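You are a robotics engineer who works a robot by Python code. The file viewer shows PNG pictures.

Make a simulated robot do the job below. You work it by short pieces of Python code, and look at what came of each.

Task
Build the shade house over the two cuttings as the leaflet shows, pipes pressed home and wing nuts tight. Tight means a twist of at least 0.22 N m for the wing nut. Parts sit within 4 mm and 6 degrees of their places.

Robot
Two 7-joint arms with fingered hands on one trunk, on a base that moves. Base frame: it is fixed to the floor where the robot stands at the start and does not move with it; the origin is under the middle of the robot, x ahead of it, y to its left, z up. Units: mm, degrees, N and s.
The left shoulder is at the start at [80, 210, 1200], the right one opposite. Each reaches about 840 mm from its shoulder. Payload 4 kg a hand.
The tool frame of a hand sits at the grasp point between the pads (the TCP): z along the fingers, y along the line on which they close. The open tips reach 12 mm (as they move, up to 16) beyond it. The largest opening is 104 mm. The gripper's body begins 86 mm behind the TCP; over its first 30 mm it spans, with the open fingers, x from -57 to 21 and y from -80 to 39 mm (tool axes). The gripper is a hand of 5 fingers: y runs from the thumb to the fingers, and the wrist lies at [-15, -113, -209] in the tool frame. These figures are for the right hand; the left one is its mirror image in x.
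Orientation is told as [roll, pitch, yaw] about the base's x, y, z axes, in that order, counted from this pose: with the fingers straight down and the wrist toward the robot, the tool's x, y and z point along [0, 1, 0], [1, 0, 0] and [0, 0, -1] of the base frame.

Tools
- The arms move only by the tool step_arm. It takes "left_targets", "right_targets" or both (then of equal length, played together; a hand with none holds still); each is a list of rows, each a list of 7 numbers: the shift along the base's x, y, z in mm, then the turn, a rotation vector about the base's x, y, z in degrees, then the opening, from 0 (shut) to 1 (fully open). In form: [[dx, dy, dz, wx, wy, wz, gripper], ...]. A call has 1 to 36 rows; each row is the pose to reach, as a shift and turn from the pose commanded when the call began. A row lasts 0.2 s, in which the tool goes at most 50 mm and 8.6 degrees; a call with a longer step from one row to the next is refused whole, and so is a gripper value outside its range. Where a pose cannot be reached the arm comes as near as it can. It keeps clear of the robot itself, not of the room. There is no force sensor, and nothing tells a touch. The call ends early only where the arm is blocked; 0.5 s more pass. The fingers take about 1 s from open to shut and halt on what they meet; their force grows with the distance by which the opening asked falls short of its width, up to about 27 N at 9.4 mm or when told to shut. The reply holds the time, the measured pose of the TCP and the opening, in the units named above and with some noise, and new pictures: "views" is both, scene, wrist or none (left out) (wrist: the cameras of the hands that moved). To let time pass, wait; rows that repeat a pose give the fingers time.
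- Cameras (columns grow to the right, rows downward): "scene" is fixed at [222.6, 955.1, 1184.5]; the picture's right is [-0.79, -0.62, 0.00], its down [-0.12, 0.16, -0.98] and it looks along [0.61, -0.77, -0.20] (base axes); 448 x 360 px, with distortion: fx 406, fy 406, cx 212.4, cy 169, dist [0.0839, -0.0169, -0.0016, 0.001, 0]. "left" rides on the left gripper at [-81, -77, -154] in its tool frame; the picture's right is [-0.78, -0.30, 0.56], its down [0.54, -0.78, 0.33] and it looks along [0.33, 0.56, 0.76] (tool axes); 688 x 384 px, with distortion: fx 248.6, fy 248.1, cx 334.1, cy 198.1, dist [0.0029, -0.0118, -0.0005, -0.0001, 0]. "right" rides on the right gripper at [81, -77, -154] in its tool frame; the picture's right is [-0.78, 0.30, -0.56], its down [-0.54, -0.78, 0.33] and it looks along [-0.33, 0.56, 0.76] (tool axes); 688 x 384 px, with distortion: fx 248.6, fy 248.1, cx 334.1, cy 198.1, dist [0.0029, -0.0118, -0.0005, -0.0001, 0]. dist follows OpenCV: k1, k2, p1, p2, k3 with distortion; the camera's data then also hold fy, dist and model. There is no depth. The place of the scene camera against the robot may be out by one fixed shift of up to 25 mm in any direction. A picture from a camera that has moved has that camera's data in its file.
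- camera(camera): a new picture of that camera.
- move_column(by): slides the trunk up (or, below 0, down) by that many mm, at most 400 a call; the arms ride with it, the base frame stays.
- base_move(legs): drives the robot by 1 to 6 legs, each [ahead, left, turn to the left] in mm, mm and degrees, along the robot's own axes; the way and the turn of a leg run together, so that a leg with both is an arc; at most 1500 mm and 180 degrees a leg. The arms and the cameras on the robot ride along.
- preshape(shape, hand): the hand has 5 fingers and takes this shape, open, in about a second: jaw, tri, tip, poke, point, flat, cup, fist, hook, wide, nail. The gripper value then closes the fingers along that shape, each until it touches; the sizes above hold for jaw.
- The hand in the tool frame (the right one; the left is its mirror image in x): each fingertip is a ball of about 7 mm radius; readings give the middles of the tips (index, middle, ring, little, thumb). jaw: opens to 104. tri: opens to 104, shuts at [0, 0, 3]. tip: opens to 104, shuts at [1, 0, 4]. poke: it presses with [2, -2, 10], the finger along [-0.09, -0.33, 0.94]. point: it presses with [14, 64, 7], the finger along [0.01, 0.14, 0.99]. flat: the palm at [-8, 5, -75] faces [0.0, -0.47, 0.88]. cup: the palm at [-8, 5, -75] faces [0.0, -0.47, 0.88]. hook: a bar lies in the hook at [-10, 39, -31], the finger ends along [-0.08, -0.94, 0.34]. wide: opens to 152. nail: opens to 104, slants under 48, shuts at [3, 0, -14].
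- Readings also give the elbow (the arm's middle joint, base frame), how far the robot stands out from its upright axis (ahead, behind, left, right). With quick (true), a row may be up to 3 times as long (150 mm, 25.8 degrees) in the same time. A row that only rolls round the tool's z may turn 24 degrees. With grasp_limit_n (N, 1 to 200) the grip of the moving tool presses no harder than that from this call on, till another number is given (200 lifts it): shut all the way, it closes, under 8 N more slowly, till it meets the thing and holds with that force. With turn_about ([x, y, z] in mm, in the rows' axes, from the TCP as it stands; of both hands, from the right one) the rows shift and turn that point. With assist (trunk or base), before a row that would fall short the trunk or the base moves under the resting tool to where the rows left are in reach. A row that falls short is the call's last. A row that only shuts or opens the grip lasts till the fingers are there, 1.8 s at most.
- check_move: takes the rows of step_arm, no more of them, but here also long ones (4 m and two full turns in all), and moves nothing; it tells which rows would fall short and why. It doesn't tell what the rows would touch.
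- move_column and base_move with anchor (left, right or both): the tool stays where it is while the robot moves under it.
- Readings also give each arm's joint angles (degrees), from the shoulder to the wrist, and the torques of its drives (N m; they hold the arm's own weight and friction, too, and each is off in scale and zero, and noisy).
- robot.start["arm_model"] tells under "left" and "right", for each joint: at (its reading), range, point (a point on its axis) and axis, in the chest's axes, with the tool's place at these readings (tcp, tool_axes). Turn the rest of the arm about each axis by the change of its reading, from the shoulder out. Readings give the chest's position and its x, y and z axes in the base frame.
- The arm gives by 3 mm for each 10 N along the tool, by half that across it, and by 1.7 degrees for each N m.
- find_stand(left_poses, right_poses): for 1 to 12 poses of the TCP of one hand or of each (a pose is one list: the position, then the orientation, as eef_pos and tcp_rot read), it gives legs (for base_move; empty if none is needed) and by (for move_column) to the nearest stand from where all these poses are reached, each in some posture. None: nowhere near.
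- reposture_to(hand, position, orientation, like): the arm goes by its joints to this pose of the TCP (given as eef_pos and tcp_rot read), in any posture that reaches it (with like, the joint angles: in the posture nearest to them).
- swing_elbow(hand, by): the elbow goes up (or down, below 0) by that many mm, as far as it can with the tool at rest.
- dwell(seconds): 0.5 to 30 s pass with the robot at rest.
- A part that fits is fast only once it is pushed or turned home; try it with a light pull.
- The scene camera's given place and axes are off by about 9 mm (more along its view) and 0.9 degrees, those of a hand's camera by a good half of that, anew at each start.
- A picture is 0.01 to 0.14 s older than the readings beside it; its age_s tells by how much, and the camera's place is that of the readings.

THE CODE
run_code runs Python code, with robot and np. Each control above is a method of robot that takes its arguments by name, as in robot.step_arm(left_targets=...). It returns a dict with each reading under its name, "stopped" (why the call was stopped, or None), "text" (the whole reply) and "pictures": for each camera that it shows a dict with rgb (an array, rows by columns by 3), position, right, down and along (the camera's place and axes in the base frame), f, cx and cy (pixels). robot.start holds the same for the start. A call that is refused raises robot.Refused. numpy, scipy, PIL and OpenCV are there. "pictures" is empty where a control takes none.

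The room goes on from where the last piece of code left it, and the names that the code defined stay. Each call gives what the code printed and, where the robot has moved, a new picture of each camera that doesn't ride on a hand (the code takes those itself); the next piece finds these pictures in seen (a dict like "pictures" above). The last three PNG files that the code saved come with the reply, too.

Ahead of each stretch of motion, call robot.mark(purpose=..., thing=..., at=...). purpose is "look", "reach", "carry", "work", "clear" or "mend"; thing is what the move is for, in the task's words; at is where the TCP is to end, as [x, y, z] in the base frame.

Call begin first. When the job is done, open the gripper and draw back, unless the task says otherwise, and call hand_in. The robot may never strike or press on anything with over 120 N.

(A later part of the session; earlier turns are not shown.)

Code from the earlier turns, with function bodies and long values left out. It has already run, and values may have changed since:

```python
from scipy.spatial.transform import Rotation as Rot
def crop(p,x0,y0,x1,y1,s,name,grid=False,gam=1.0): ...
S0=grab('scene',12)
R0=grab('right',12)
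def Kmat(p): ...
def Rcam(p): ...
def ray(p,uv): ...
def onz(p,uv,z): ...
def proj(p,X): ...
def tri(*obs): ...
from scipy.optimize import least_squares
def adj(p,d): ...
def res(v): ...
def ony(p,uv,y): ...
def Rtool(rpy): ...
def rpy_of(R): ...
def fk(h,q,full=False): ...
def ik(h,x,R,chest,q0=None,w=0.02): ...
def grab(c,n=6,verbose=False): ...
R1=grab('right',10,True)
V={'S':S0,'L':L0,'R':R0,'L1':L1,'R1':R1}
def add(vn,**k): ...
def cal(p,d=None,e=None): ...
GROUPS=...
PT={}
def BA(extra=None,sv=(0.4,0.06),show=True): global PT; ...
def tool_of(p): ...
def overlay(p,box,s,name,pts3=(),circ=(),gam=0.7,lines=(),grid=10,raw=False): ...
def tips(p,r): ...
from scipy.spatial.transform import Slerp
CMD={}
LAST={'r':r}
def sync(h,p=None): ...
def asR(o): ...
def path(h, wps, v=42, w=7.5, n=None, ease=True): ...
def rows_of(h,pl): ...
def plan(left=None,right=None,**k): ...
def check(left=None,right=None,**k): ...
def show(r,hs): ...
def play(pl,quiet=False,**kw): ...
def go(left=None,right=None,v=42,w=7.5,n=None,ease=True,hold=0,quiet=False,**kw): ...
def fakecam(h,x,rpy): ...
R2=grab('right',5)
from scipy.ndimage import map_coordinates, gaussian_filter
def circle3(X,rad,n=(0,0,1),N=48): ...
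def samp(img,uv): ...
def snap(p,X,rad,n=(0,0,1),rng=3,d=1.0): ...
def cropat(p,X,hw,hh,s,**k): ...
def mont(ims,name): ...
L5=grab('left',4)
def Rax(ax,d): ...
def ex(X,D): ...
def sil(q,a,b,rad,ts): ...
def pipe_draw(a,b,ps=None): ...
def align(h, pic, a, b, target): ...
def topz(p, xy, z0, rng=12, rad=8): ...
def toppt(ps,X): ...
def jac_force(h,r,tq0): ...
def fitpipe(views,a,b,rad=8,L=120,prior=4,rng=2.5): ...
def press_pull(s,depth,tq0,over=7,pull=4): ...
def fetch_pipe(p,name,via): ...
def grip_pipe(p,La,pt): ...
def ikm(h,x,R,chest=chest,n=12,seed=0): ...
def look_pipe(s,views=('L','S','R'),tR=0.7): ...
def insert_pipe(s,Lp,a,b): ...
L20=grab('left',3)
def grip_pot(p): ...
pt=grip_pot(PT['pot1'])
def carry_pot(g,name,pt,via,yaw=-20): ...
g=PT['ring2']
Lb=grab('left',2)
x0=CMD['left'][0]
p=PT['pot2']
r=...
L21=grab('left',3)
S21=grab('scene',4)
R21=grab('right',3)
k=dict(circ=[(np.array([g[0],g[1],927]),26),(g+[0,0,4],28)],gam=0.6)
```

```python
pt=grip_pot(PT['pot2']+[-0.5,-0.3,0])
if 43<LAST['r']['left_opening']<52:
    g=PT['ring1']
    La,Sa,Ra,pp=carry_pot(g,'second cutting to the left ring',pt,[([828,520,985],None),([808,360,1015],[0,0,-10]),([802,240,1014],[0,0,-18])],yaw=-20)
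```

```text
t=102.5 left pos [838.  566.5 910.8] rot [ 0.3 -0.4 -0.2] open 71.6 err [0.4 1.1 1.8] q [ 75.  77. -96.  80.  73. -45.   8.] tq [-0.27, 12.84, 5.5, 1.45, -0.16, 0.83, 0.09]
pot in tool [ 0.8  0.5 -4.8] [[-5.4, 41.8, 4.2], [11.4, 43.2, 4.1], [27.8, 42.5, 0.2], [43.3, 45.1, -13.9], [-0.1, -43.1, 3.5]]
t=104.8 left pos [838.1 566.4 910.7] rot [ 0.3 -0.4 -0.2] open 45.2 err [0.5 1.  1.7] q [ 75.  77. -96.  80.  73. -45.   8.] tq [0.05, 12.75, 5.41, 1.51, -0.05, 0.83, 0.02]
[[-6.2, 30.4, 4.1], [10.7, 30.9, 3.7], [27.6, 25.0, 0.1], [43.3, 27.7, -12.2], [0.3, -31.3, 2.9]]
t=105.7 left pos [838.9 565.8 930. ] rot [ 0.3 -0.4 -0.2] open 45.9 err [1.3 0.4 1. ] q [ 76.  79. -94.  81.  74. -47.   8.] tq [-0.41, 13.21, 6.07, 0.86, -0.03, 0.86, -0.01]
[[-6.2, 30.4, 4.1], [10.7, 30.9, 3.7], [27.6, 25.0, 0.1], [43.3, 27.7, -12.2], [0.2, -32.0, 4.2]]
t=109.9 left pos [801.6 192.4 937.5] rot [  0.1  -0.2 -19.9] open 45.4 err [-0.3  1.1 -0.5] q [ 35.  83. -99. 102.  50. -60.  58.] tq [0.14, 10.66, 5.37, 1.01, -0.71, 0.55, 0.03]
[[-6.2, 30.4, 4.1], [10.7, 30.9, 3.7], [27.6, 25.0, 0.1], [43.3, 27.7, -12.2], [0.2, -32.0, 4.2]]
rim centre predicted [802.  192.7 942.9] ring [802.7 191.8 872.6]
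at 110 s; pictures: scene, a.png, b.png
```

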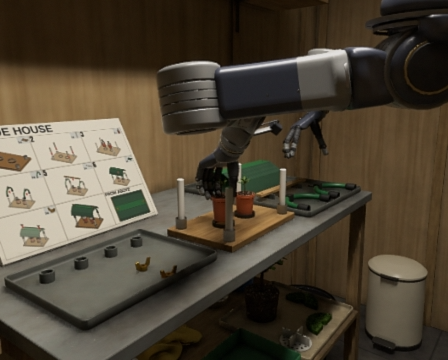

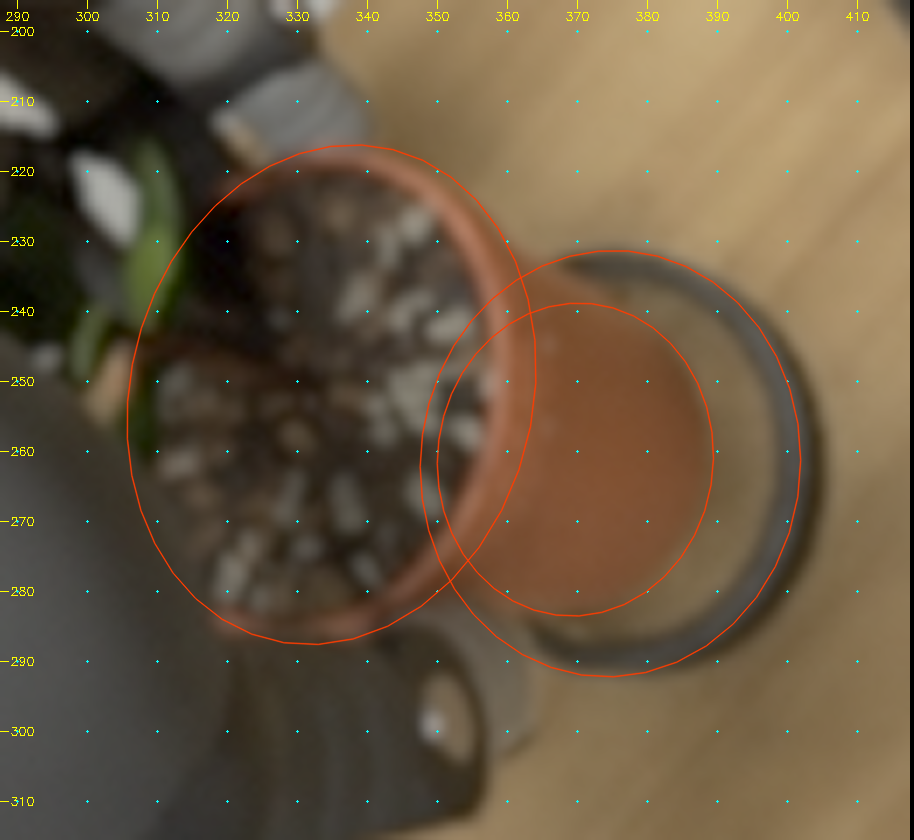

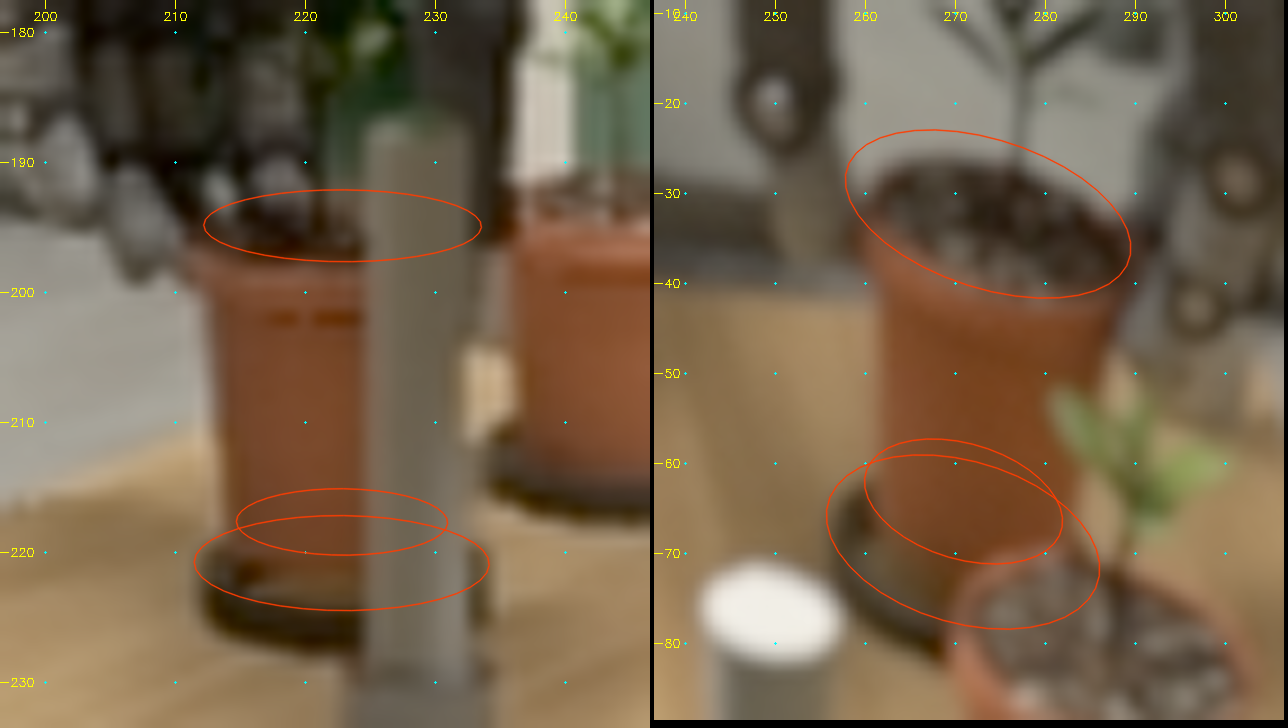

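```python
r=go(left=[(CMD['left'][0]+[-0.9,-2.7,-4],None),(CMD['left'][0]+[-0.9,-2.7,-16],None)],n=4,ease=False)
Lb=grab('left',2);print('lag',tool_of(Lb)[0]-CMD['left'][0])
mont([cropat(Lb,g+[0,0,30],65,60,5,circ=[(g+[0,0,4],28),(np.array([g[0],g[1],868]),20)])],'a.png')
TOP={k:np.array([PT[k][0],PT[k][1],988]) for k in ('sFL','sBL','sFR','sBR')}
tg=list(TOP.values())+[np.array([801,268,1090]),np.array([807,19,1090])]
for x,o in (([850,400,985],[0,0,-90]),([850,400,1000],[0,-20,-90]),([850,400,1020],[0,-25,-75]),([840,400,1020],[-20,-20,-70])):
    q=fakecam('left',x,o);print(o,q['position'],proj(q,tg).round().tolist(),[(round(m),q.round().tolist(),el.round().tolist()) for m,q,el in ikm('left',x,Rtool(o),n=6)[:1]])
# hoop measurements
qa,qb,qc,qd=cal(R2),cal(R1),cal(L5),cal(R0)
for nm,uv in dict(c1=(590,274.5),c2=(623,259.8),c3=(644,283.7),c4=(607.5,297.5)).items(): print(nm,onz(qc,uv,877))
print('stud tip',onz(qc,(579.5,241),866),onz(qa,(333,227.5),866),onz(qb,(326,285),866))
print('A mouth L',onz(qa,(226.8,193.3),866),onz(qb,(264.5,347.5),866),'end',onz(qa,(250.5,191.7),866),onz(qb,(273.5,326.5),866))
print('A mouth R',onz(qa,(237.3,301.5),866),onz(qb,(333,376),866),'end',onz(qa,(265,293.7),866),onz(qb,(338.5,357),866))
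print('B mouth L',onz(qa,(236.5,353),866),'end',onz(qa,(267.5,343),866),onz(qb,(356.5,369),866),'B block',onz(qb,(393,342.5),872),'tip',onz(qb,(391.5,324.5),866))
```

```text
t=111.2 left pos [800.2 188.7 922.8] rot [  0.1  -0.2 -19.9] open 45.4 err [-0.8  0.1  0.8] q [  35.   80. -100.  101.   47.  -59.   59.] tq [0.22, 9.96, 4.38, 0.89, -0.52, 0.51, 0.02]
lag [-0.6  0.7  0.4]
[0, 0, -90] [ 769.  477. 1139.] [[393.0, 48.0], [281.0, 146.0], [316.0, -24.0], [252.0, 47.0], [245.0, 4.0], [224.0, -58.0]] [(32, [45.0, 92.0, -98.0, 51.0, -46.0, 83.0, 92.0], [570.0, 565.0, 1221.0])]
[0, -20, -90] [ 769.   525.  1118.4] [[420.0, 99.0], [318.0, 176.0], [369.0, 59.0], [311.0, 110.0], [302.0, 62.0], [302.0, 37.0]] [(22, [46.0, 84.0, -87.0, 40.0, -40.0, 93.0, 84.0], [565.0, 567.0, 1171.0])]
[0, -25, -75] [ 736.9  509.3 1127. ] [[476.0, 113.0], [356.0, 177.0], [437.0, 49.0], [367.0, 99.0], [352.0, 67.0], [367.0, 23.0]] [(38, [57.0, 83.0, -88.0, 56.0, -34.0, 77.0, 94.0], [515.0, 602.0, 1171.0])]
[-20, -20, -70] [ 773.1  515.4 1155.7] [[455.0, 154.0], [334.0, 181.0], [422.0, 83.0], [349.0, 106.0], [367.0, 80.0], [370.0, 36.0]] [(21, [46.0, 84.0, -87.0, 39.0, -36.0, 94.0, 106.0], [562.0, 570.0, 1174.0])]
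c1 [ 804.1 -122.5  877. ]
c2 [ 804.8 -146.8  877. ]
c3 [ 785.3 -146.4  877. ]
c4 [ 785.7 -121.5  877. ]
stud tip [ 830.1 -135.5  866. ] [ 830.7 -136.5  866. ] [ 829.9 -134.4  866. ]
A mouth L [697.  -62.1 866. ] [697.1 -63.9 866. ] end [727.5 -63.3 866. ] [728.8 -64.6 866. ]
A mouth R [ 693.5 -202.5  866. ] [ 694.1 -204.6  866. ] end [ 723.9 -201.9  866. ] [ 724.3 -205.9  866. ]
B mouth L [ 686.7 -251.8  866. ] end [ 717.9 -252.1  866. ] [ 717.5 -252.5  866. ] B block [ 787.2 -328.2  872. ] tip [ 820.9 -321.8  866. ]
at 111 s; pictures: scene, a.png
```

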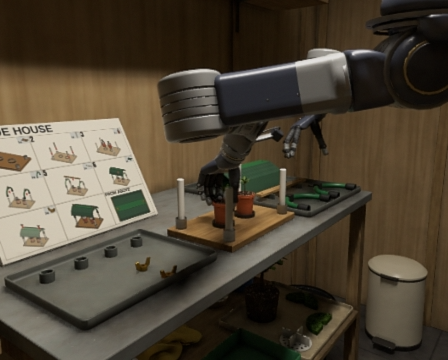

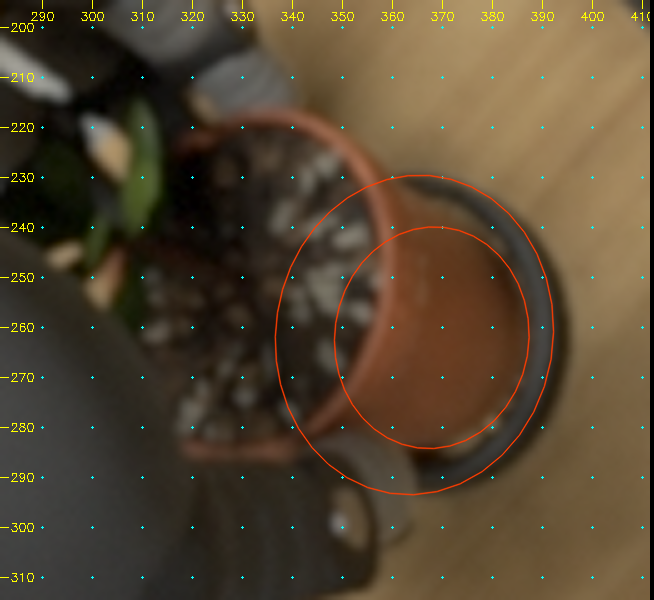

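```python
sync('right')
HB=dict(m=np.array([685.8,-321.9,866]),ang=-0.8);HA=dict(m=np.array([695.4,-133.3,866]),ang=-1.3)
def hoop_frame(H):
    a=np.radians(H['ang']);up=np.array([np.cos(a),np.sin(a),0]);n=np.array([0,0,-1.]);return H['m'],np.array([np.cross(n,up),n,up]).T   # columns: span, normal, up
def hoop_grasp(th):
    t=np.radians(th);y=np.array([np.sin(t),0,-np.cos(t)]);z=np.array([0,1.,0])
    return np.array([-70*np.sin(t),0,30+70*np.cos(t)])-z*2.5,np.array([np.cross(y,z),y,z]).T
gp,gR=hoop_grasp(60)
m,Hf=hoop_frame(HB);TB=m+Hf@gp;RB=Hf@gR;print(TB,rpy_of(RB))
def final_frame(kf,kb,zm):
    d=TOP[kb]-TOP[kf];d[2]=0;d/=np.linalg.norm(d);c=(TOP[kb]+TOP[kf])/2;c[2]=zm;return c,np.array([d,np.cross([0,0,1.],d),[0,0,1.]]).T
c,Ff=final_frame('sFL','sBL',1000);TL=c+Ff@gp;RL=Ff@gR;print(TL,rpy_of(RL))
wr=[([760,-240,990],[8,0,-30],1.0),(TB+[0,0,70],RB,1.0)]
check(right=wr,v=200,w=40)
Rm=Slerp([0,1],Rot.from_matrix([RB,RL]))
check(right=wr+[(TB,RB),(TB+[0,0,120],RB),([735,-120,1130],Rm(0.6).as_matrix()),([735,100,1130],RL),(TL+[0,0,20],RL),(TL-[0,0,36],RL)],v=200,w=40) if False else None
def chk(h,poses):
    c=robot.check_move(**{h+'_targets':rows_of(h,[(np.array(x,float),asR(R),1.0) for x,R in poses])});print(c['text'][:700])
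chk('right',[([760,-240,990],[8,0,-30]),(TB+[0,0,70],RB),(TB,RB),(TB+[0,0,100],RB),([735,-120,1130],Rm(0.6).as_matrix()),([735,100,1130],RL),(TL+[0,0,20],RL),(TL-[0,0,36],RL)])
chk('left',[([800,190,1015],[0,0,-20]),([850,400,1020],[0,-25,-75])])
```

```text
[ 751.6 -262.2  868.5] [   0.     0.  -120.8]
[ 740.9  264.9 1065. ] [90.  30.   1.2]
22 rows: every row is in reach
right fingertips at the last pose, as now bent (base frame): [[727.0, -315.0, 937.0], [712.0, -307.0, 936.0], [698.0, -298.0, 940.0], [686.0, -289.0, 959.0], [782.0, -211.0, 938.0]]
right hand would fall short: row 5, 6, 7, 8 (row 5: the arm would meet the robot's body; short by 125.0 mm and 51.0 degrees; the last pose is in reach with the trunk moved by 50.0 mm; with assist the robot looks for a place from which the rows are in reach)
right fingertips at the last pose, as now bent (base frame): [[794.0, 269.0, 1006.0], [787.0, 270.0, 991.0], [778.0, 266.0, 976.0], [769.0, 247.0, 964.0], [690.0, 266.0, 1060.0]]
every row is in reach
left fingertips at the last pose, as now bent (base frame): [[852.0, 370.0, 1030.0], [868.0, 375.0, 1030.0], [882.0, 386.0, 1031.0], [897.0, 392.0, 1043.0], [843.0, 427.0, 1003.0]]
at 111 s; pictures: scene
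```

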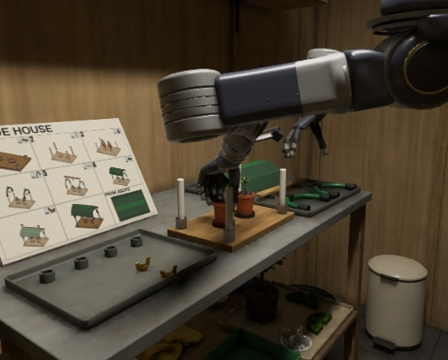

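```python
x0=CMD['left'][0]
robot.mark(purpose='clear',thing='second cutting',at=[850,400,1020])
go(left=[(None,None,0.68)],n=2,ease=False,quiet=True)
go(left=[(x0+[0,0,88],None,0.68),([812,260,1030],[0,-6,-32],0.5)],quiet=True)
robot.mark(purpose='reach',thing='first hoop',at=TB.tolist())
wl=[([850,400,1020],[0,-25,-75],0.3)]
wr=[([760,-240,990],[8,0,-30],1.0),(TB+[0,0,62],RB,1.0)]
check(left=wl,right=wr)
r=go(left=wl,right=wr);print(r['left_elbow'],r['right_elbow'],r['chest position'])
r=robot.preshape(shape='tri',hand='right');LAST['r']=r;show(r,['right'])
L22=grab('left',3);R22=grab('right',3);S22=grab('scene',3)
def hoop_lines(m,F):
    t=np.radians(np.linspace(-90,90,31));arc=np.stack([70*np.sin(t),0*t,30+70*np.cos(t)],1)
    L=[np.vstack([[-70,0,0],arc,[70,0,0]]),np.array([[0,0,100],[0,0,135.]])]
    C=[(m+F@[sx,0,z],11.5,F[:,2]) for sx in (-70,70) for z in (0,30)]
    return dict(lines=[m+l@F.T for l in L],circ=C)
overlay(R22,(0,0,688,384),2,'a.png',grid=False,gam=0.7,**hoop_lines(*hoop_frame(HB)))
overlay(L22,(0,0,688,384),2,'b.png',grid=False,gam=0.8,circ=[(t,8) for t in TOP.values()]+[(np.array([PT[k][0],PT[k][1],925.5]),26) for k in ('ring1','ring2')]);
```

```text
25 rows: every row is in reach
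left fingertips at the last pose, as now bent (base frame): [[853.0, 368.0, 1031.0], [869.0, 372.0, 1031.0], [884.0, 377.0, 1034.0], [898.0, 385.0, 1047.0], [842.0, 430.0, 1001.0]]
right fingertips at the last pose, as now bent (base frame): [[727.0, -315.0, 929.0], [712.0, -307.0, 928.0], [698.0, -298.0, 932.0], [686.0, -289.0, 951.0], [782.0, -211.0, 930.0]]
t=119.7 left pos [ 851.1  402.6 1020.3] rot [ -0.1 -25.4 -74.7] open 31.9 err [1.1 2.6 0.3] q [ 56.  72. -68.  56. 124. -84. -79.] tq [-0.2, 14.34, 4.45, 2.66, 1.1, 0.22, 0.05]
t=119.7 right pos [ 751.5 -260.8  932.5] rot [   0.1   -0.3 -120.4] open 103.6 err [-0.1  1.4  2. ] q [ -30.   82.   97.   79. -120.  -72.   79.] tq [0.63, 11.14, -5.06, 0.9, -0.7, 0.2, 0.03]
[514.6, 582.7, 1113.1] [618.5, 89.1, 1182.4] [293.8, 132.3, 1218.7]
t=120.6 right pos [ 751.6 -260.5  932.3] rot [   0.1   -0.3 -121.1] open 101.8 err [-0.   1.7  1.8] q [ -30.   82.   97.   79. -120.  -72.   79.] tq [0.33, 11.59, -4.88, 0.65, -0.75, 0.1, 0.06]
at 121 s; pictures: scene, a.png, b.png
```

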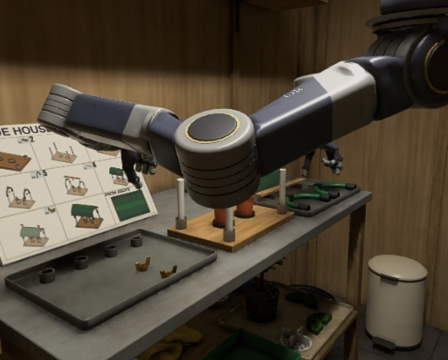

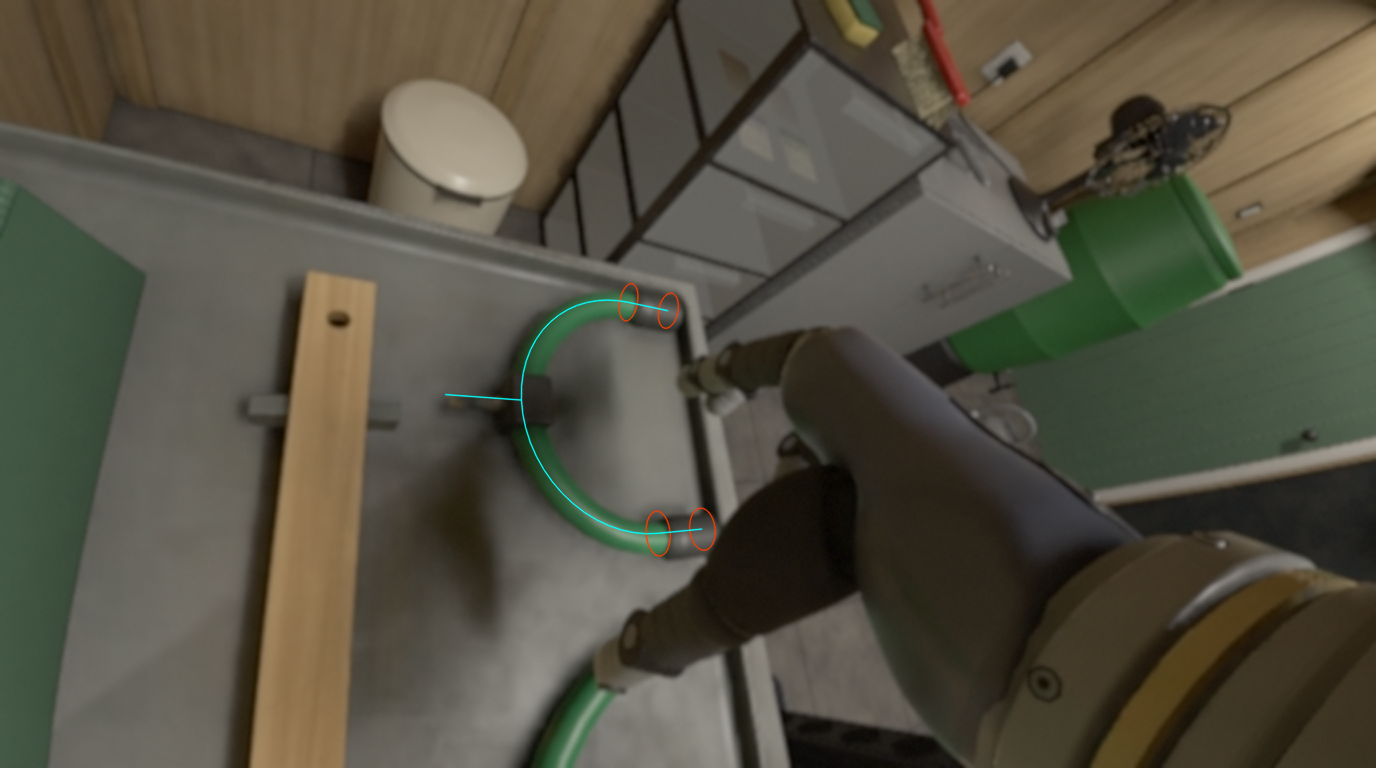

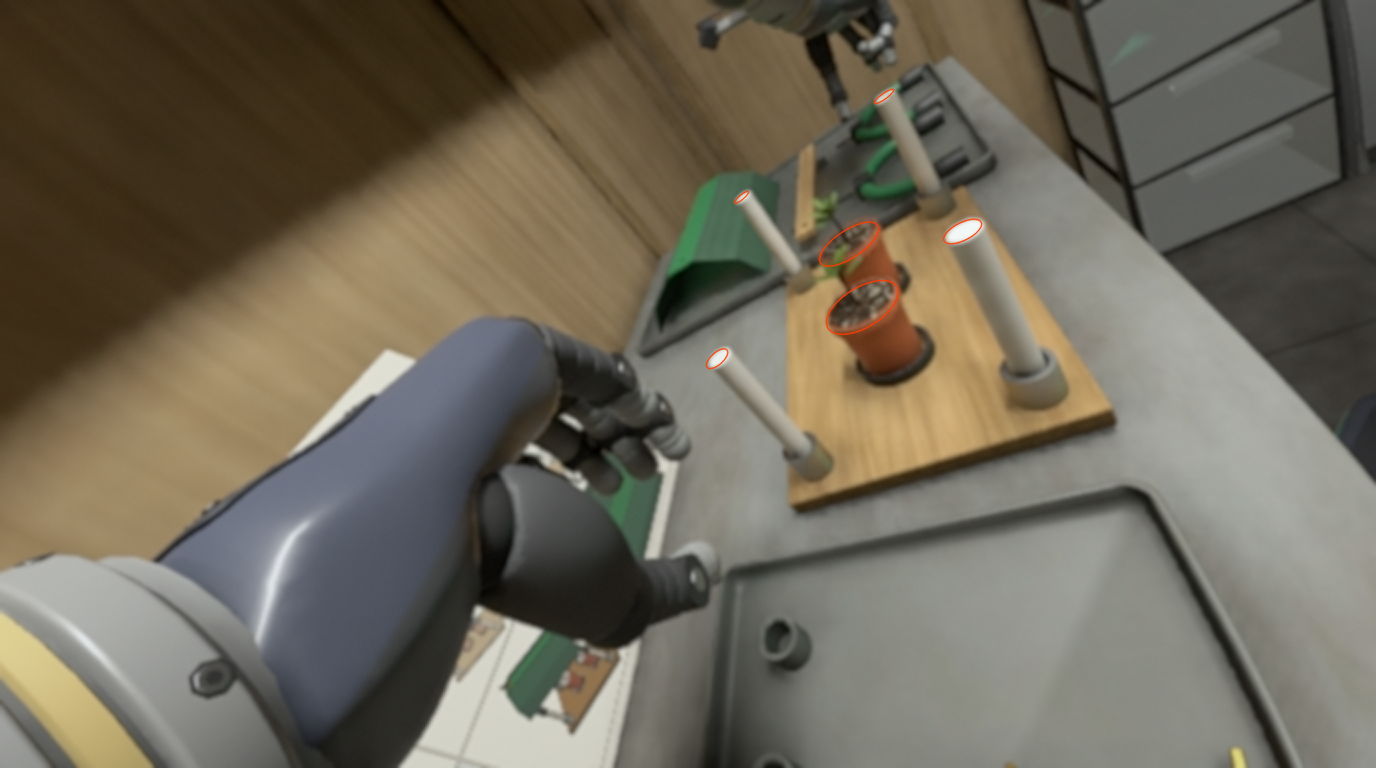

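```python
crop(R22,130,120,370,290,5.5,'a.png',grid=10,gam=0.6)
mont([crop(R1,345,295,425,384,9,None,grid=10,gam=0.6),crop(S0,290,170,365,205,8,None,grid=10,gam=0.6)],'b.png')
overlay(L22,(340,30,570,260),5,'c.png',gam=0.9,circ=[(t,8) for t in TOP.values()],pts3=[PT[k] for k in ('cFL','cBL','cFR','bat1')]);
```

```text
at 121 s; pictures: a.png, b.png, c.png
```

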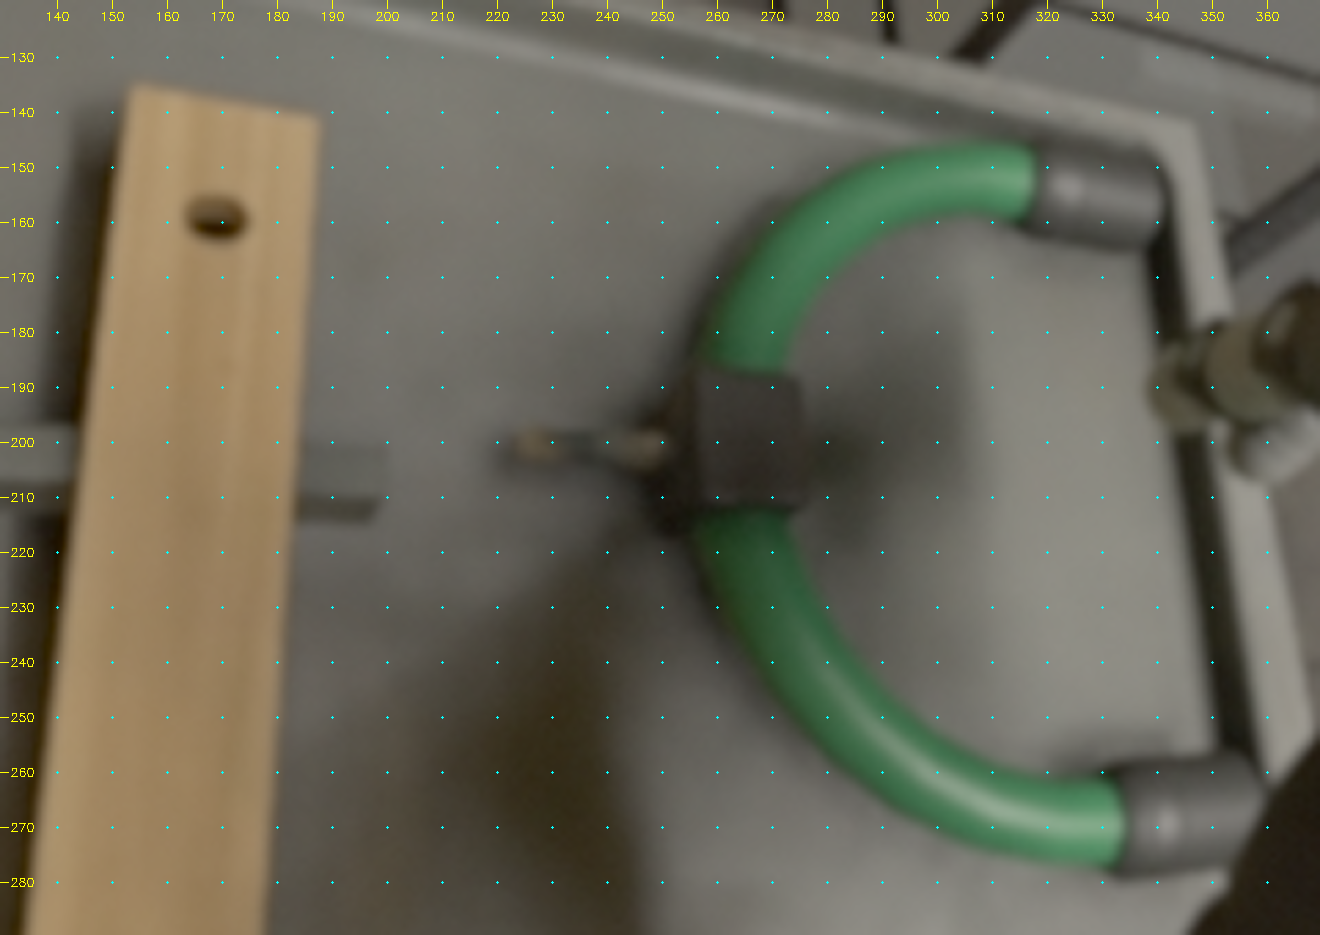

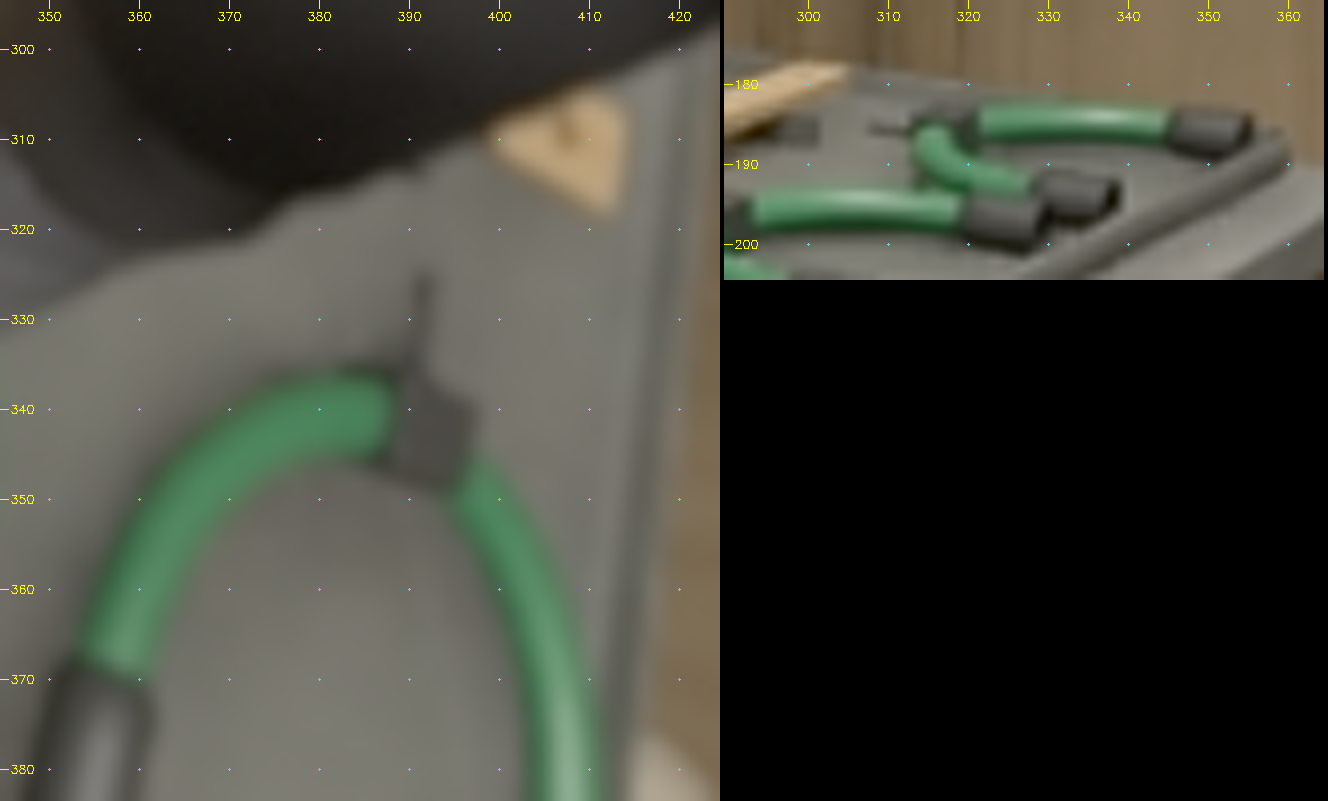

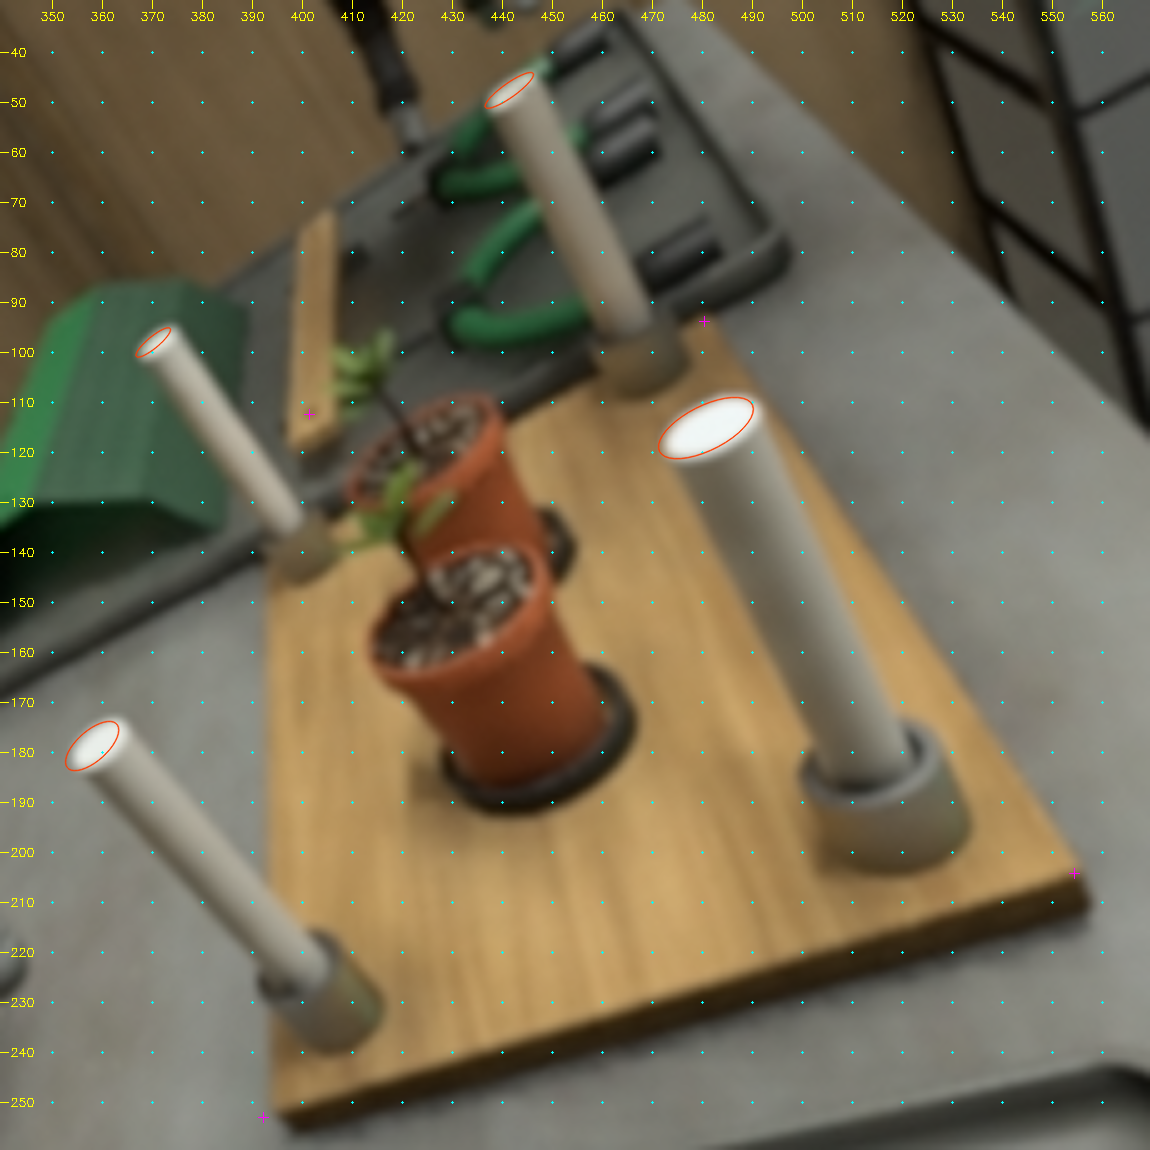

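```python
V.update(R22=R22,L22=L22,L20=L20,R21=R21)
add('R22',bat2=(169,159.2),batc3=(188,141),studB=(222,200.3))
add('R1',bat2=(407.6,309),batc3=(412.3,319.3),studB=(391.8,324.5))
add('S',batc3=(305.5,178.6),studB=(307.5,185.6))
add('L22',studB=(418,73),batc3=(406.5,71),bat1=(401.6,112.3),cFL=(554.8,203.3))
for k,t in TOP.items():
    nm='t'+k[1:];uv,d=snap(L22,t,8);add('L22',**{nm:uv});uv2,d2=snap(S21 if k!='sFL' else S21,t,8,rng=1);print(k,d,d2)
    if k in('sBL','sFL'): uv3,d3=snap(L20,t,8);add('L20',**{nm:uv3});print(' L20',d3)
    if k in('sFR','sBR'): uv3,d3=snap(R21,t,8);add('R21',**{nm:uv3});print(' R21',d3)
add('S',tBL=(180,178.5),tFR=(282.6,168.5),tBR=(238.1,162.9))
add('R21',sFR=snap(R21,PT['sFR'],13.5,rng=1.5)[0]) if False else None
GROUPS.append(['tFL','tBL','tFR','tBR']);GROUPS.append(['bat1','bat2','batc1','batc2','batc3'])
def ex2(X,D): return np.concatenate([ex(X,D)]+[(X['t'+k]-X['s'+k])[:2]/0.7 for k in ('FL','BL','FR','BR')])
BA(ex2)
TOP={'s'+k:PT['t'+k] for k in ('FL','BL','FR','BR')}
```

```text
sFL [1.4 0. ] [0.5 0.6]
 L20 [0.6 2.4]
sBL [ 1.8 -0.3] [0.3 0.9]
 L20 [0.4 1.7]
sFR [0.7 0.2] [ 0.1 -0.5]
 R21 [2.  3.3]
sBR [1.4 0.2] [-0.  -0.4]
 R21 [0.7 2.5]
S rms 0.38 [('roofc', [-1.7, 0.1])]
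L rms 0.37 [('cFL', [-0.9, 1.1])]
R rms 0.26 []
L1 rms 0.34 [('cFL', [1.1, -0.3])]
R1 rms 0.32 []
L2 rms 0.07 []
R2 rms 0.25 []
L5 rms 0.17 []
L6 rms 0.15 []
L9 rms 0.19 []
R9 rms 0.54 [('ring2', [-0.3, 1.3])]
R22 rms 0.1 []
L22 rms 0.25 []
L20 rms 0.13 []
R21 rms 0.26 []
scene [-9.45, -13.49, -2.47, 0.28, -0.02, 0.09] [2.2, 2.72, 1.95, 0.15, 0.11, 0.14]
left [-0.94, -7.48, 1.42, -0.76, -0.39, 0.24] [0.6, 0.49, 0.5, 0.07, 0.07, 0.07]
right [0.64, -5.39, -9.34, 0.26, 0.02, 0.05] [0.77, 0.91, 0.65, 0.1, 0.1, 0.08]
{'R22': [0.01, -0.15, 0.09, -0.02, 0.0, 0.0], 'L22': [0.12, 0.41, 0.05, 0.0, -0.01, 0.04], 'L20': [0.24, -0.26, -0.11, -0.01, -0.01, -0.01], 'R21': [-0.43, 0.4, 0.37, 0.07, 0.02, 0.06]}
bat1 [ 870.3 -100.9  878.1] [0.5 0.5 0.8]
bat2 [ 863.2 -349.9  878.2] [0.6 0.9 0.9]
batc1 [882.8 -81.1 878.3] [0.6 0.5 0.8]
batc2 [857.9 -80.  878. ] [0.5 0.5 0.8]
batc3 [ 850.3 -369.8  878.1] [0.5 1.  0.8]
cBL [896.2 295.2 866.3] [0.8 0.6 0.8]
cFL [706.2 290.  866.4] [0.5 0.5 0.7]
cFR [713.1  -7.4 866.3] [0.5 0.6 0.7]
leafBR [1029.9  193.7  854.3] [0.9 0.6 1. ]
nut1 [791.  467.  864.1] [0.6 0.6 1. ]
nut2 [727.1 462.8 864.3] [0.8 0.8 1.1]
p1 [897.7 389.  973.2] [0.5 0.5 0.7]
p2 [897.9 459.1 973.2] [0.6 0.5 0.8]
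p3 [898.1 529.3 973.2] [0.6 0.6 0.8]
p4 [898.1 599.1 973.1] [0.7 0.7 0.8]
pot1 [812.2 393.1 913.3] [0.8 0.7 1. ]
pot2 [838.6 567.7 913.1] [0.6 0.6 1. ]
rh1 [1029.3 -104.6  927.5] [1.1 0.5 0.9]
ring1 [802.6 192.1 872.9] [0.4 0.5 0.6]
ring2 [804.8  96.2 873. ] [0.4 0.5 0.6]
rk1 [957.5 -83.8 896.7] [1.  0.6 1.2]
roofc [933.9 -83.  854.8] [0.8 0.6 1.1]
rr1 [1010.   -84.9  924.4] [1.2 0.6 1.1]
sBL [871.2 270.4 893.1] [0.5 0.4 0.7]
sBR [876.7  20.7 893.2] [0.4 0.4 0.6]
sFL [731.3 267.4 893.2] [0.4 0.5 0.7]
sFR [736.7  17.7 893. ] [0.4 0.5 0.7]
studB [ 820.8 -321.7  865.8] [0.5 1.  1.2]
tBL [870.8 270.4 987.2] [0.5 0.5 0.7]
tBR [876.6  20.2 987.1] [0.5 0.7 0.7]
tFL [730.9 267.3 987.2] [0.4 0.5 0.7]
tFR [737.1  16.7 987.1] [0.5 0.8 0.7]
tp9 [ 879.2   23.  1017.9] [0.7 0.6 0.6]
at 121 s; pictures: none, as the robot has not moved
```

```python
def green(p):
    if 'green' not in p:
        a=gaussian_filter(p['avg'],(0.5,0.5,0));p['green']=(a[...,1]-np.maximum(a[...,0],a[...,2]))/(a[...,1]+15)
    return p['green']
def samp1(im,uv): return map_coordinates(im,[uv[:,1],uv[:,0]],order=1,mode='constant',cval=np.nan)
TH=np.radians(np.r_[np.linspace(-86,-16,22),np.linspace(16,86,22)])
def hoop_sil(q,m,F,rt,rs):
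    P=m+np.stack([70*np.sin(TH),0*TH,30+70*np.cos(TH)],1)@F.T;T=np.stack([np.cos(TH),0*TH,-np.sin(TH)],1)@F.T
    zs=np.linspace(6,25,7);P2=m+np.array([[sx,0,z] for sx in(-70,70) for z in zs])@F.T
    P=np.vstack([P,P2]);T=np.vstack([T,np.tile(F[:,2],(14,1))]);rad=np.r_[np.full(len(TH),rt),np.full(14,rs)][:,None]
    n=np.cross(T,P-q['position']);n/=np.linalg.norm(n,axis=1)[:,None];return [proj(q,P+sg*rad*n) for sg in(1,-1)]
def fithoop(views,m,F,sp=(5,5,5),sr=(4,4,4),rng=4,rt=8,rs=11.5,masks=None,anchor=None):
    m0,F0=np.array(m,float),F.copy();v=np.zeros(8);nt=len(TH)
    pose=lambda v:(m0+v[:3],Rot.from_rotvec(np.radians(v[3:6])).as_matrix()@F0)
    for it in range(6):
        M=[];m,F=pose(v)
        for vi,p in enumerate(views):
            q=cal(p);G=green(p);img=gaussian_filter(p['avg'],(0.6,0.6,0));E=hoop_sil(q,m,F,rt+v[6],rs+v[7]);n0=E[0]-E[1];wd=np.linalg.norm(n0,axis=1);n0/=wd[:,None]
            w=[rng,rng,2.5,2,1.5,1.5][it];o=np.arange(-w,w+.01,0.1);ctr=np.nan_to_num(samp1(G,(E[0]+E[1])/2))
            for j in(0,1):
                nn=n0*(1 if j==0 else -1)
                gg=np.nan_to_num(np.array([samp1(G,E[j]+(d-0.8)*nn)-samp1(G,E[j]+(d+0.8)*nn) for d in o]))
                gi=np.array([np.linalg.norm(samp(img,E[j]+(d+0.7)*nn)-samp(img,E[j]+(d-0.7)*nn),axis=1) for d in o])
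                g=np.hstack([gg[:,:nt]*150,gi[:,nt:]]);i=g.argmax(0);wt=np.clip((g.max(0)-3)/10,0,1)*((i>0)&(i<len(o)-1))
                if it>=1: wt[:nt]*=ctr[:nt]>0.08
                if it<2: wt[nt:]=0
                wt*=np.isfinite(samp1(G,E[j]))
                if masks and masks.get(vi) is not None: wt*=masks[vi]
                M.append((q,j,E[j]+o[i][:,None]*nn,nn,wt))
        def f(v):
            m,F=pose(v);r=[wt*((hoop_sil(q,m,F,rt+v[6],rs+v[7])[j]-uv)*nn).sum(1)/0.6 for q,j,uv,nn,wt in M]
            if anchor is not None: r.append(anchor(m,F))
            return np.concatenate(r+[v[:3]/sp,v[3:6]/sr,v[6:]/0.3])
        sol=least_squares(f,v,loss='soft_l1');v=sol.x
    m,F=pose(v);sd=np.sqrt(np.diag(np.linalg.inv(sol.jac.T@sol.jac)))
    print('shift',v[:3],'rot',v[3:6].round(2).tolist(),'dr',v[6:].round(2).tolist(),'sd',sd[:6].round(2).tolist(),'n',[int((x[4]>0.3).sum()) for x in M],'rms',np.sqrt(np.mean(sol.fun**2)).round(2))
    print(' mouths',m-70*F[:,0],m+70*F[:,0],'up',F[:,2].round(3).tolist())
    return m,F
mB,FB=fithoop([R22,R1,S0,R2],*hoop_frame(HB),sr=(0.5,0.5,3))
mB1,FB1=fithoop([R22],mB,FB,sp=(3,3,0.1),sr=(0.1,0.1,3))
mA,FA=fithoop([R2,R1,S0,L5,R0],*hoop_frame(HA),sr=(0.5,0.5,3))
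overlay(R22,(200,120,380,300),6,'a.png',gam=0.6,**hoop_lines(mB,FB));
```

```text
shift [-2.3 -0.1  1.4] rot [0.12, -0.57, 5.15] dr [-0.01, 0.65] sd [0.13, 0.21, 0.4, 0.17, 0.34, 0.43] n [56, 52, 39, 42, 55, 44, 20, 23] rms 0.89
 mouths [ 678.2 -252.2  867.5] [ 688.8 -391.8  867.3] up [0.997, 0.076, 0.01]
shift [-0.3  1.7 -0. ] rot [0.02, 0.04, -2.78] dr [-0.18, 0.48] sd [0.13, 0.43, 0.1, 0.1, 0.11, 0.92] n [56, 51] rms 0.75
 mouths [ 681.3 -250.3  867.5] [ 685.2 -390.2  867.2] up [1.0, 0.027, 0.009]
shift [-1.4  0.7  1.6] rot [0.09, 0.6, 2.03] dr [0.31, 0.5] sd [0.08, 0.14, 0.32, 0.15, 0.29, 0.29] n [57, 58, 44, 44, 46, 44, 25, 24, 58, 56] rms 0.78
 mouths [693.2 -62.6 867.7] [ 694.9 -202.6  867.5] up [1.0, 0.013, -0.01]
at 121 s; pictures: a.png
```

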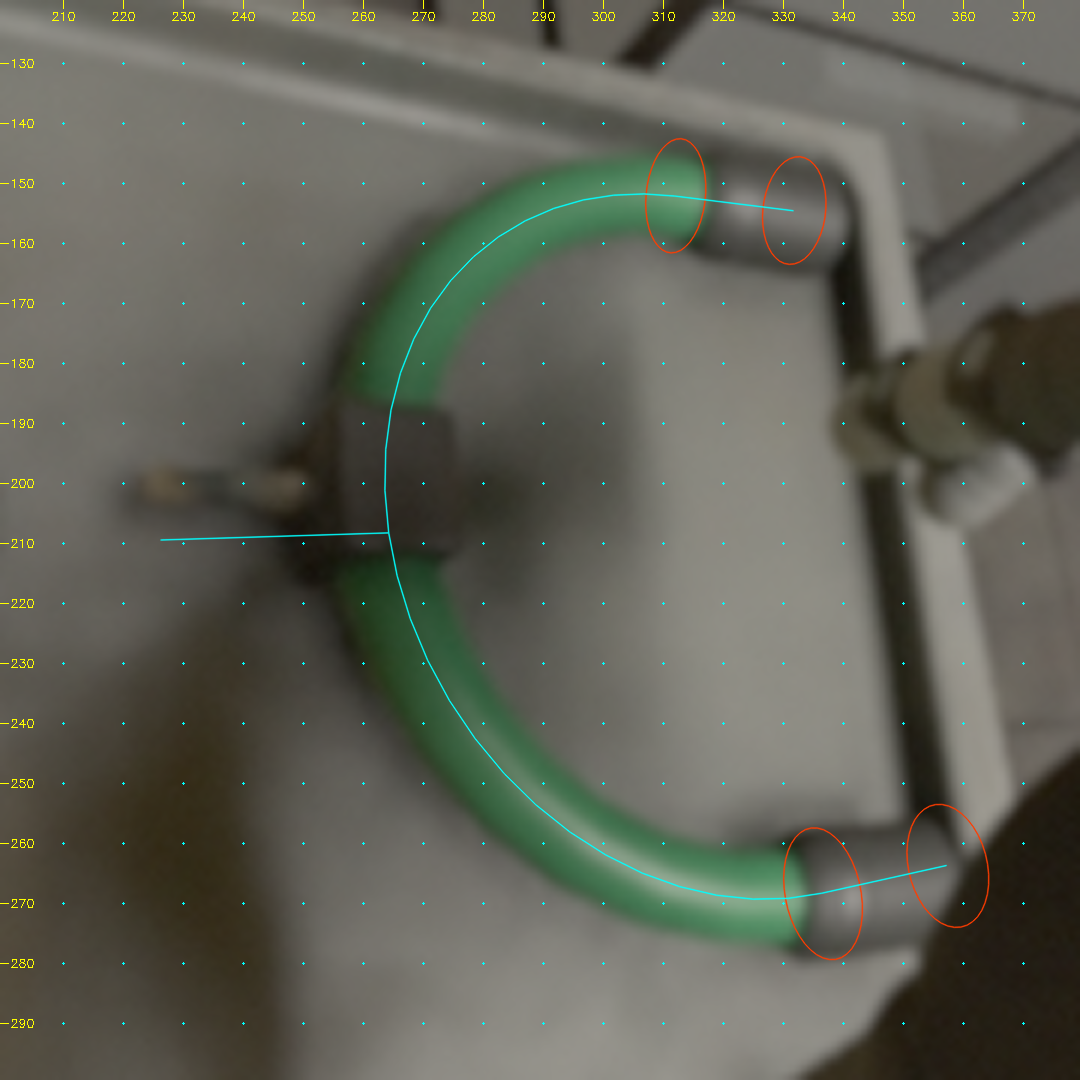

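```python
HP=dict(zj=30.0,bw=12.0,rs=12.0)
def hoop_joints(q,m,F,zj,bw):
    out=[]
    for c,ax,rh in (([-70,0,zj],[0,0,1.],HP['rs']),([70,0,zj],[0,0,1.],HP['rs']),([-bw,0,99],[-1.,0,0],None),([bw,0,99],[1.,0,0],None)):
        c=m+F@np.array(c,float);ax=F@np.array(ax);d=q['position']-c;w=d-ax*(d@ax);w/=np.linalg.norm(w);facing=d@ax>0.03*np.linalg.norm(d)
        rr=8 if facing else (rh or 10);P=c+rr*w;u=proj(q,[P,P+ax]);t=u[1]-u[0];out.append((u[0],t/np.linalg.norm(t),facing or rh is not None))
    return out
def fithoop(views,m,F,sp=(5,5,5),sr=(4,4,4),rng=4,rt=8,masks=None,anchor=None,sgeo=0.05,pts=()):
    m0,F0=np.array(m,float),F.copy();v=np.zeros(10);nt=len(TH);rs=HP['rs']
    pose=lambda v:(m0+v[:3],Rot.from_rotvec(np.radians(v[3:6])).as_matrix()@F0)
    for it in range(6):
        M=[];J=[];m,F=pose(v)
        for vi,p in enumerate(views):
            q=cal(p);G=green(p);img=gaussian_filter(p['avg'],(0.6,0.6,0));E=hoop_sil(q,m,F,rt+v[6],rs+v[7]);n0=E[0]-E[1];wd=np.linalg.norm(n0,axis=1);n0/=wd[:,None]
            w=[rng,rng,2.5,2,1.5,1.5][it];o=np.arange(-w,w+.01,0.1);ctr=np.nan_to_num(samp1(G,(E[0]+E[1])/2))
            for j in(0,1):
                nn=n0*(1 if j==0 else -1)
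                gg=np.nan_to_num(np.array([samp1(G,E[j]+(d-0.8)*nn)-samp1(G,E[j]+(d+0.8)*nn) for d in o]))
                gi=np.array([np.linalg.norm(samp(img,E[j]+(d+0.7)*nn)-samp(img,E[j]+(d-0.7)*nn),axis=1) for d in o])
                g=np.hstack([gg[:,:nt]*150,gi[:,nt:]]);i=g.argmax(0);wt=np.clip((g.max(0)-3)/10,0,1)*((i>0)&(i<len(o)-1))
                if it>=1: wt[:nt]*=ctr[:nt]>0.08
                if it<2: wt[nt:]=0
                wt[nt:]*=0.6;wt*=np.isfinite(samp1(G,E[j]))
                M.append((q,j,E[j]+o[i][:,None]*nn,nn,wt))
            GA=gaussian_filter(p['avg'][...,1]-(p['avg'][...,0]+p['avg'][...,2])/2,0.5)
            for ji,(u,t,ok) in enumerate(hoop_joints(q,m,F,HP['zj']+v[8],HP['bw']+v[9])):
                if not ok or (masks and (vi,ji) in masks): continue
                w2=w+2;o2=np.arange(-w2,w2+.01,0.1);g=np.nan_to_num(samp1(GA,u+(o2[:,None]+0.8)*t)-samp1(GA,u+(o2[:,None]-0.8)*t));i=g.argmax()
                if g[i]>4 and 0<i<len(o2)-1: J.append((q,ji,u+o2[i]*t,t,vi))
        def f(v,det=False):
            m,F=pose(v);r=[wt*((hoop_sil(q,m,F,rt+v[6],rs+v[7])[j]-uv)*nn).sum(1)/1.0 for q,j,uv,nn,wt in M]
            rj=np.array([(hoop_joints(q,m,F,HP['zj']+v[8],HP['bw']+v[9])[ji][0]-uv)@t for q,ji,uv,t,vi in J]);r.append(rj/0.4)
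            if det: print(' joints',[(x[4],x[1],round(float(e),1)) for x,e in zip(J,rj)])
            for p,X,uv in pts: r.append((proj(cal(p),m+F@np.array(X,float))-uv)/0.5)
            if anchor is not None: r.append(anchor(m,F))
            return np.concatenate(r+[v[:3]/sp,v[3:6]/sr,v[6:8]/0.3,v[8:]/sgeo])
        sol=least_squares(f,v,loss='soft_l1');v=sol.x
    m,F=pose(v);sd=np.sqrt(np.diag(np.linalg.inv(sol.jac.T@sol.jac)));f(v,True)
    print('shift',v[:3],'rot',v[3:6].round(2).tolist(),'geo',v[6:].round(2).tolist(),'sd',sd[:6].round(2).tolist(),'n',[int((x[4]>0.3).sum()) for x in M],'rms',np.sqrt(np.mean(sol.fun**2)).round(2))
    print(' mouths',m-70*F[:,0],m+70*F[:,0],'up',F[:,2].round(3).tolist())
    return m,F
mB,FB=fithoop([R22,R1,S0,R2],*hoop_frame(HB),sr=(0.5,0.5,3),sgeo=3)
mA,FA=fithoop([R2,R1,S0,L5,R0],*hoop_frame(HA),sr=(0.5,0.5,3),sgeo=3)
mont([overlay(R22,(200,120,380,300),4,None,gam=0.6,**hoop_lines(mB,FB)),overlay(R2,(215,170,360,320),4.8,None,gam=0.6,**hoop_lines(mA,FA))],'a.png')
```

```text
joints [(0, 0, 0.0), (0, 1, 0.0), (0, 2, 0.0), (1, 0, -0.5), (1, 2, -0.0), (2, 0, 0.5), (2, 1, 0.9), (2, 2, -0.5), (3, 0, -0.1)]
shift [-2.2  2.3  2.2] rot [0.06, 0.04, 0.22] geo [-0.04, 0.25, 3.08, 1.54] sd [0.18, 0.19, 0.48, 0.23, 0.37, 0.27] n [57, 56, 42, 44, 56, 41, 16, 27] rms 0.51
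 mouths [ 684.3 -249.6  868.3] [ 682.9 -389.6  868.1] up [1.0, -0.01, -0.001]
 joints [(0, 0, -0.0), (0, 1, -0.1), (0, 3, -0.2), (1, 0, -0.8), (1, 1, -0.5), (1, 2, -0.1), (2, 0, 0.7), (2, 1, 0.7), (2, 2, -0.5), (3, 2, 0.0), (4, 0, 1.8), (4, 1, 1.8), (4, 2, 0.8)]
shift [-1.3  1.5  1.7] rot [0.21, 0.72, 0.14] geo [0.27, 0.06, 1.47, 0.55] sd [0.13, 0.16, 0.58, 0.23, 0.49, 0.18] n [58, 57, 45, 44, 47, 42, 26, 23, 58, 56] rms 0.54
 mouths [695.5 -61.8 868. ] [ 692.7 -201.8  867.5] up [1.0, -0.02, -0.013]
at 121 s; pictures: a.png
```

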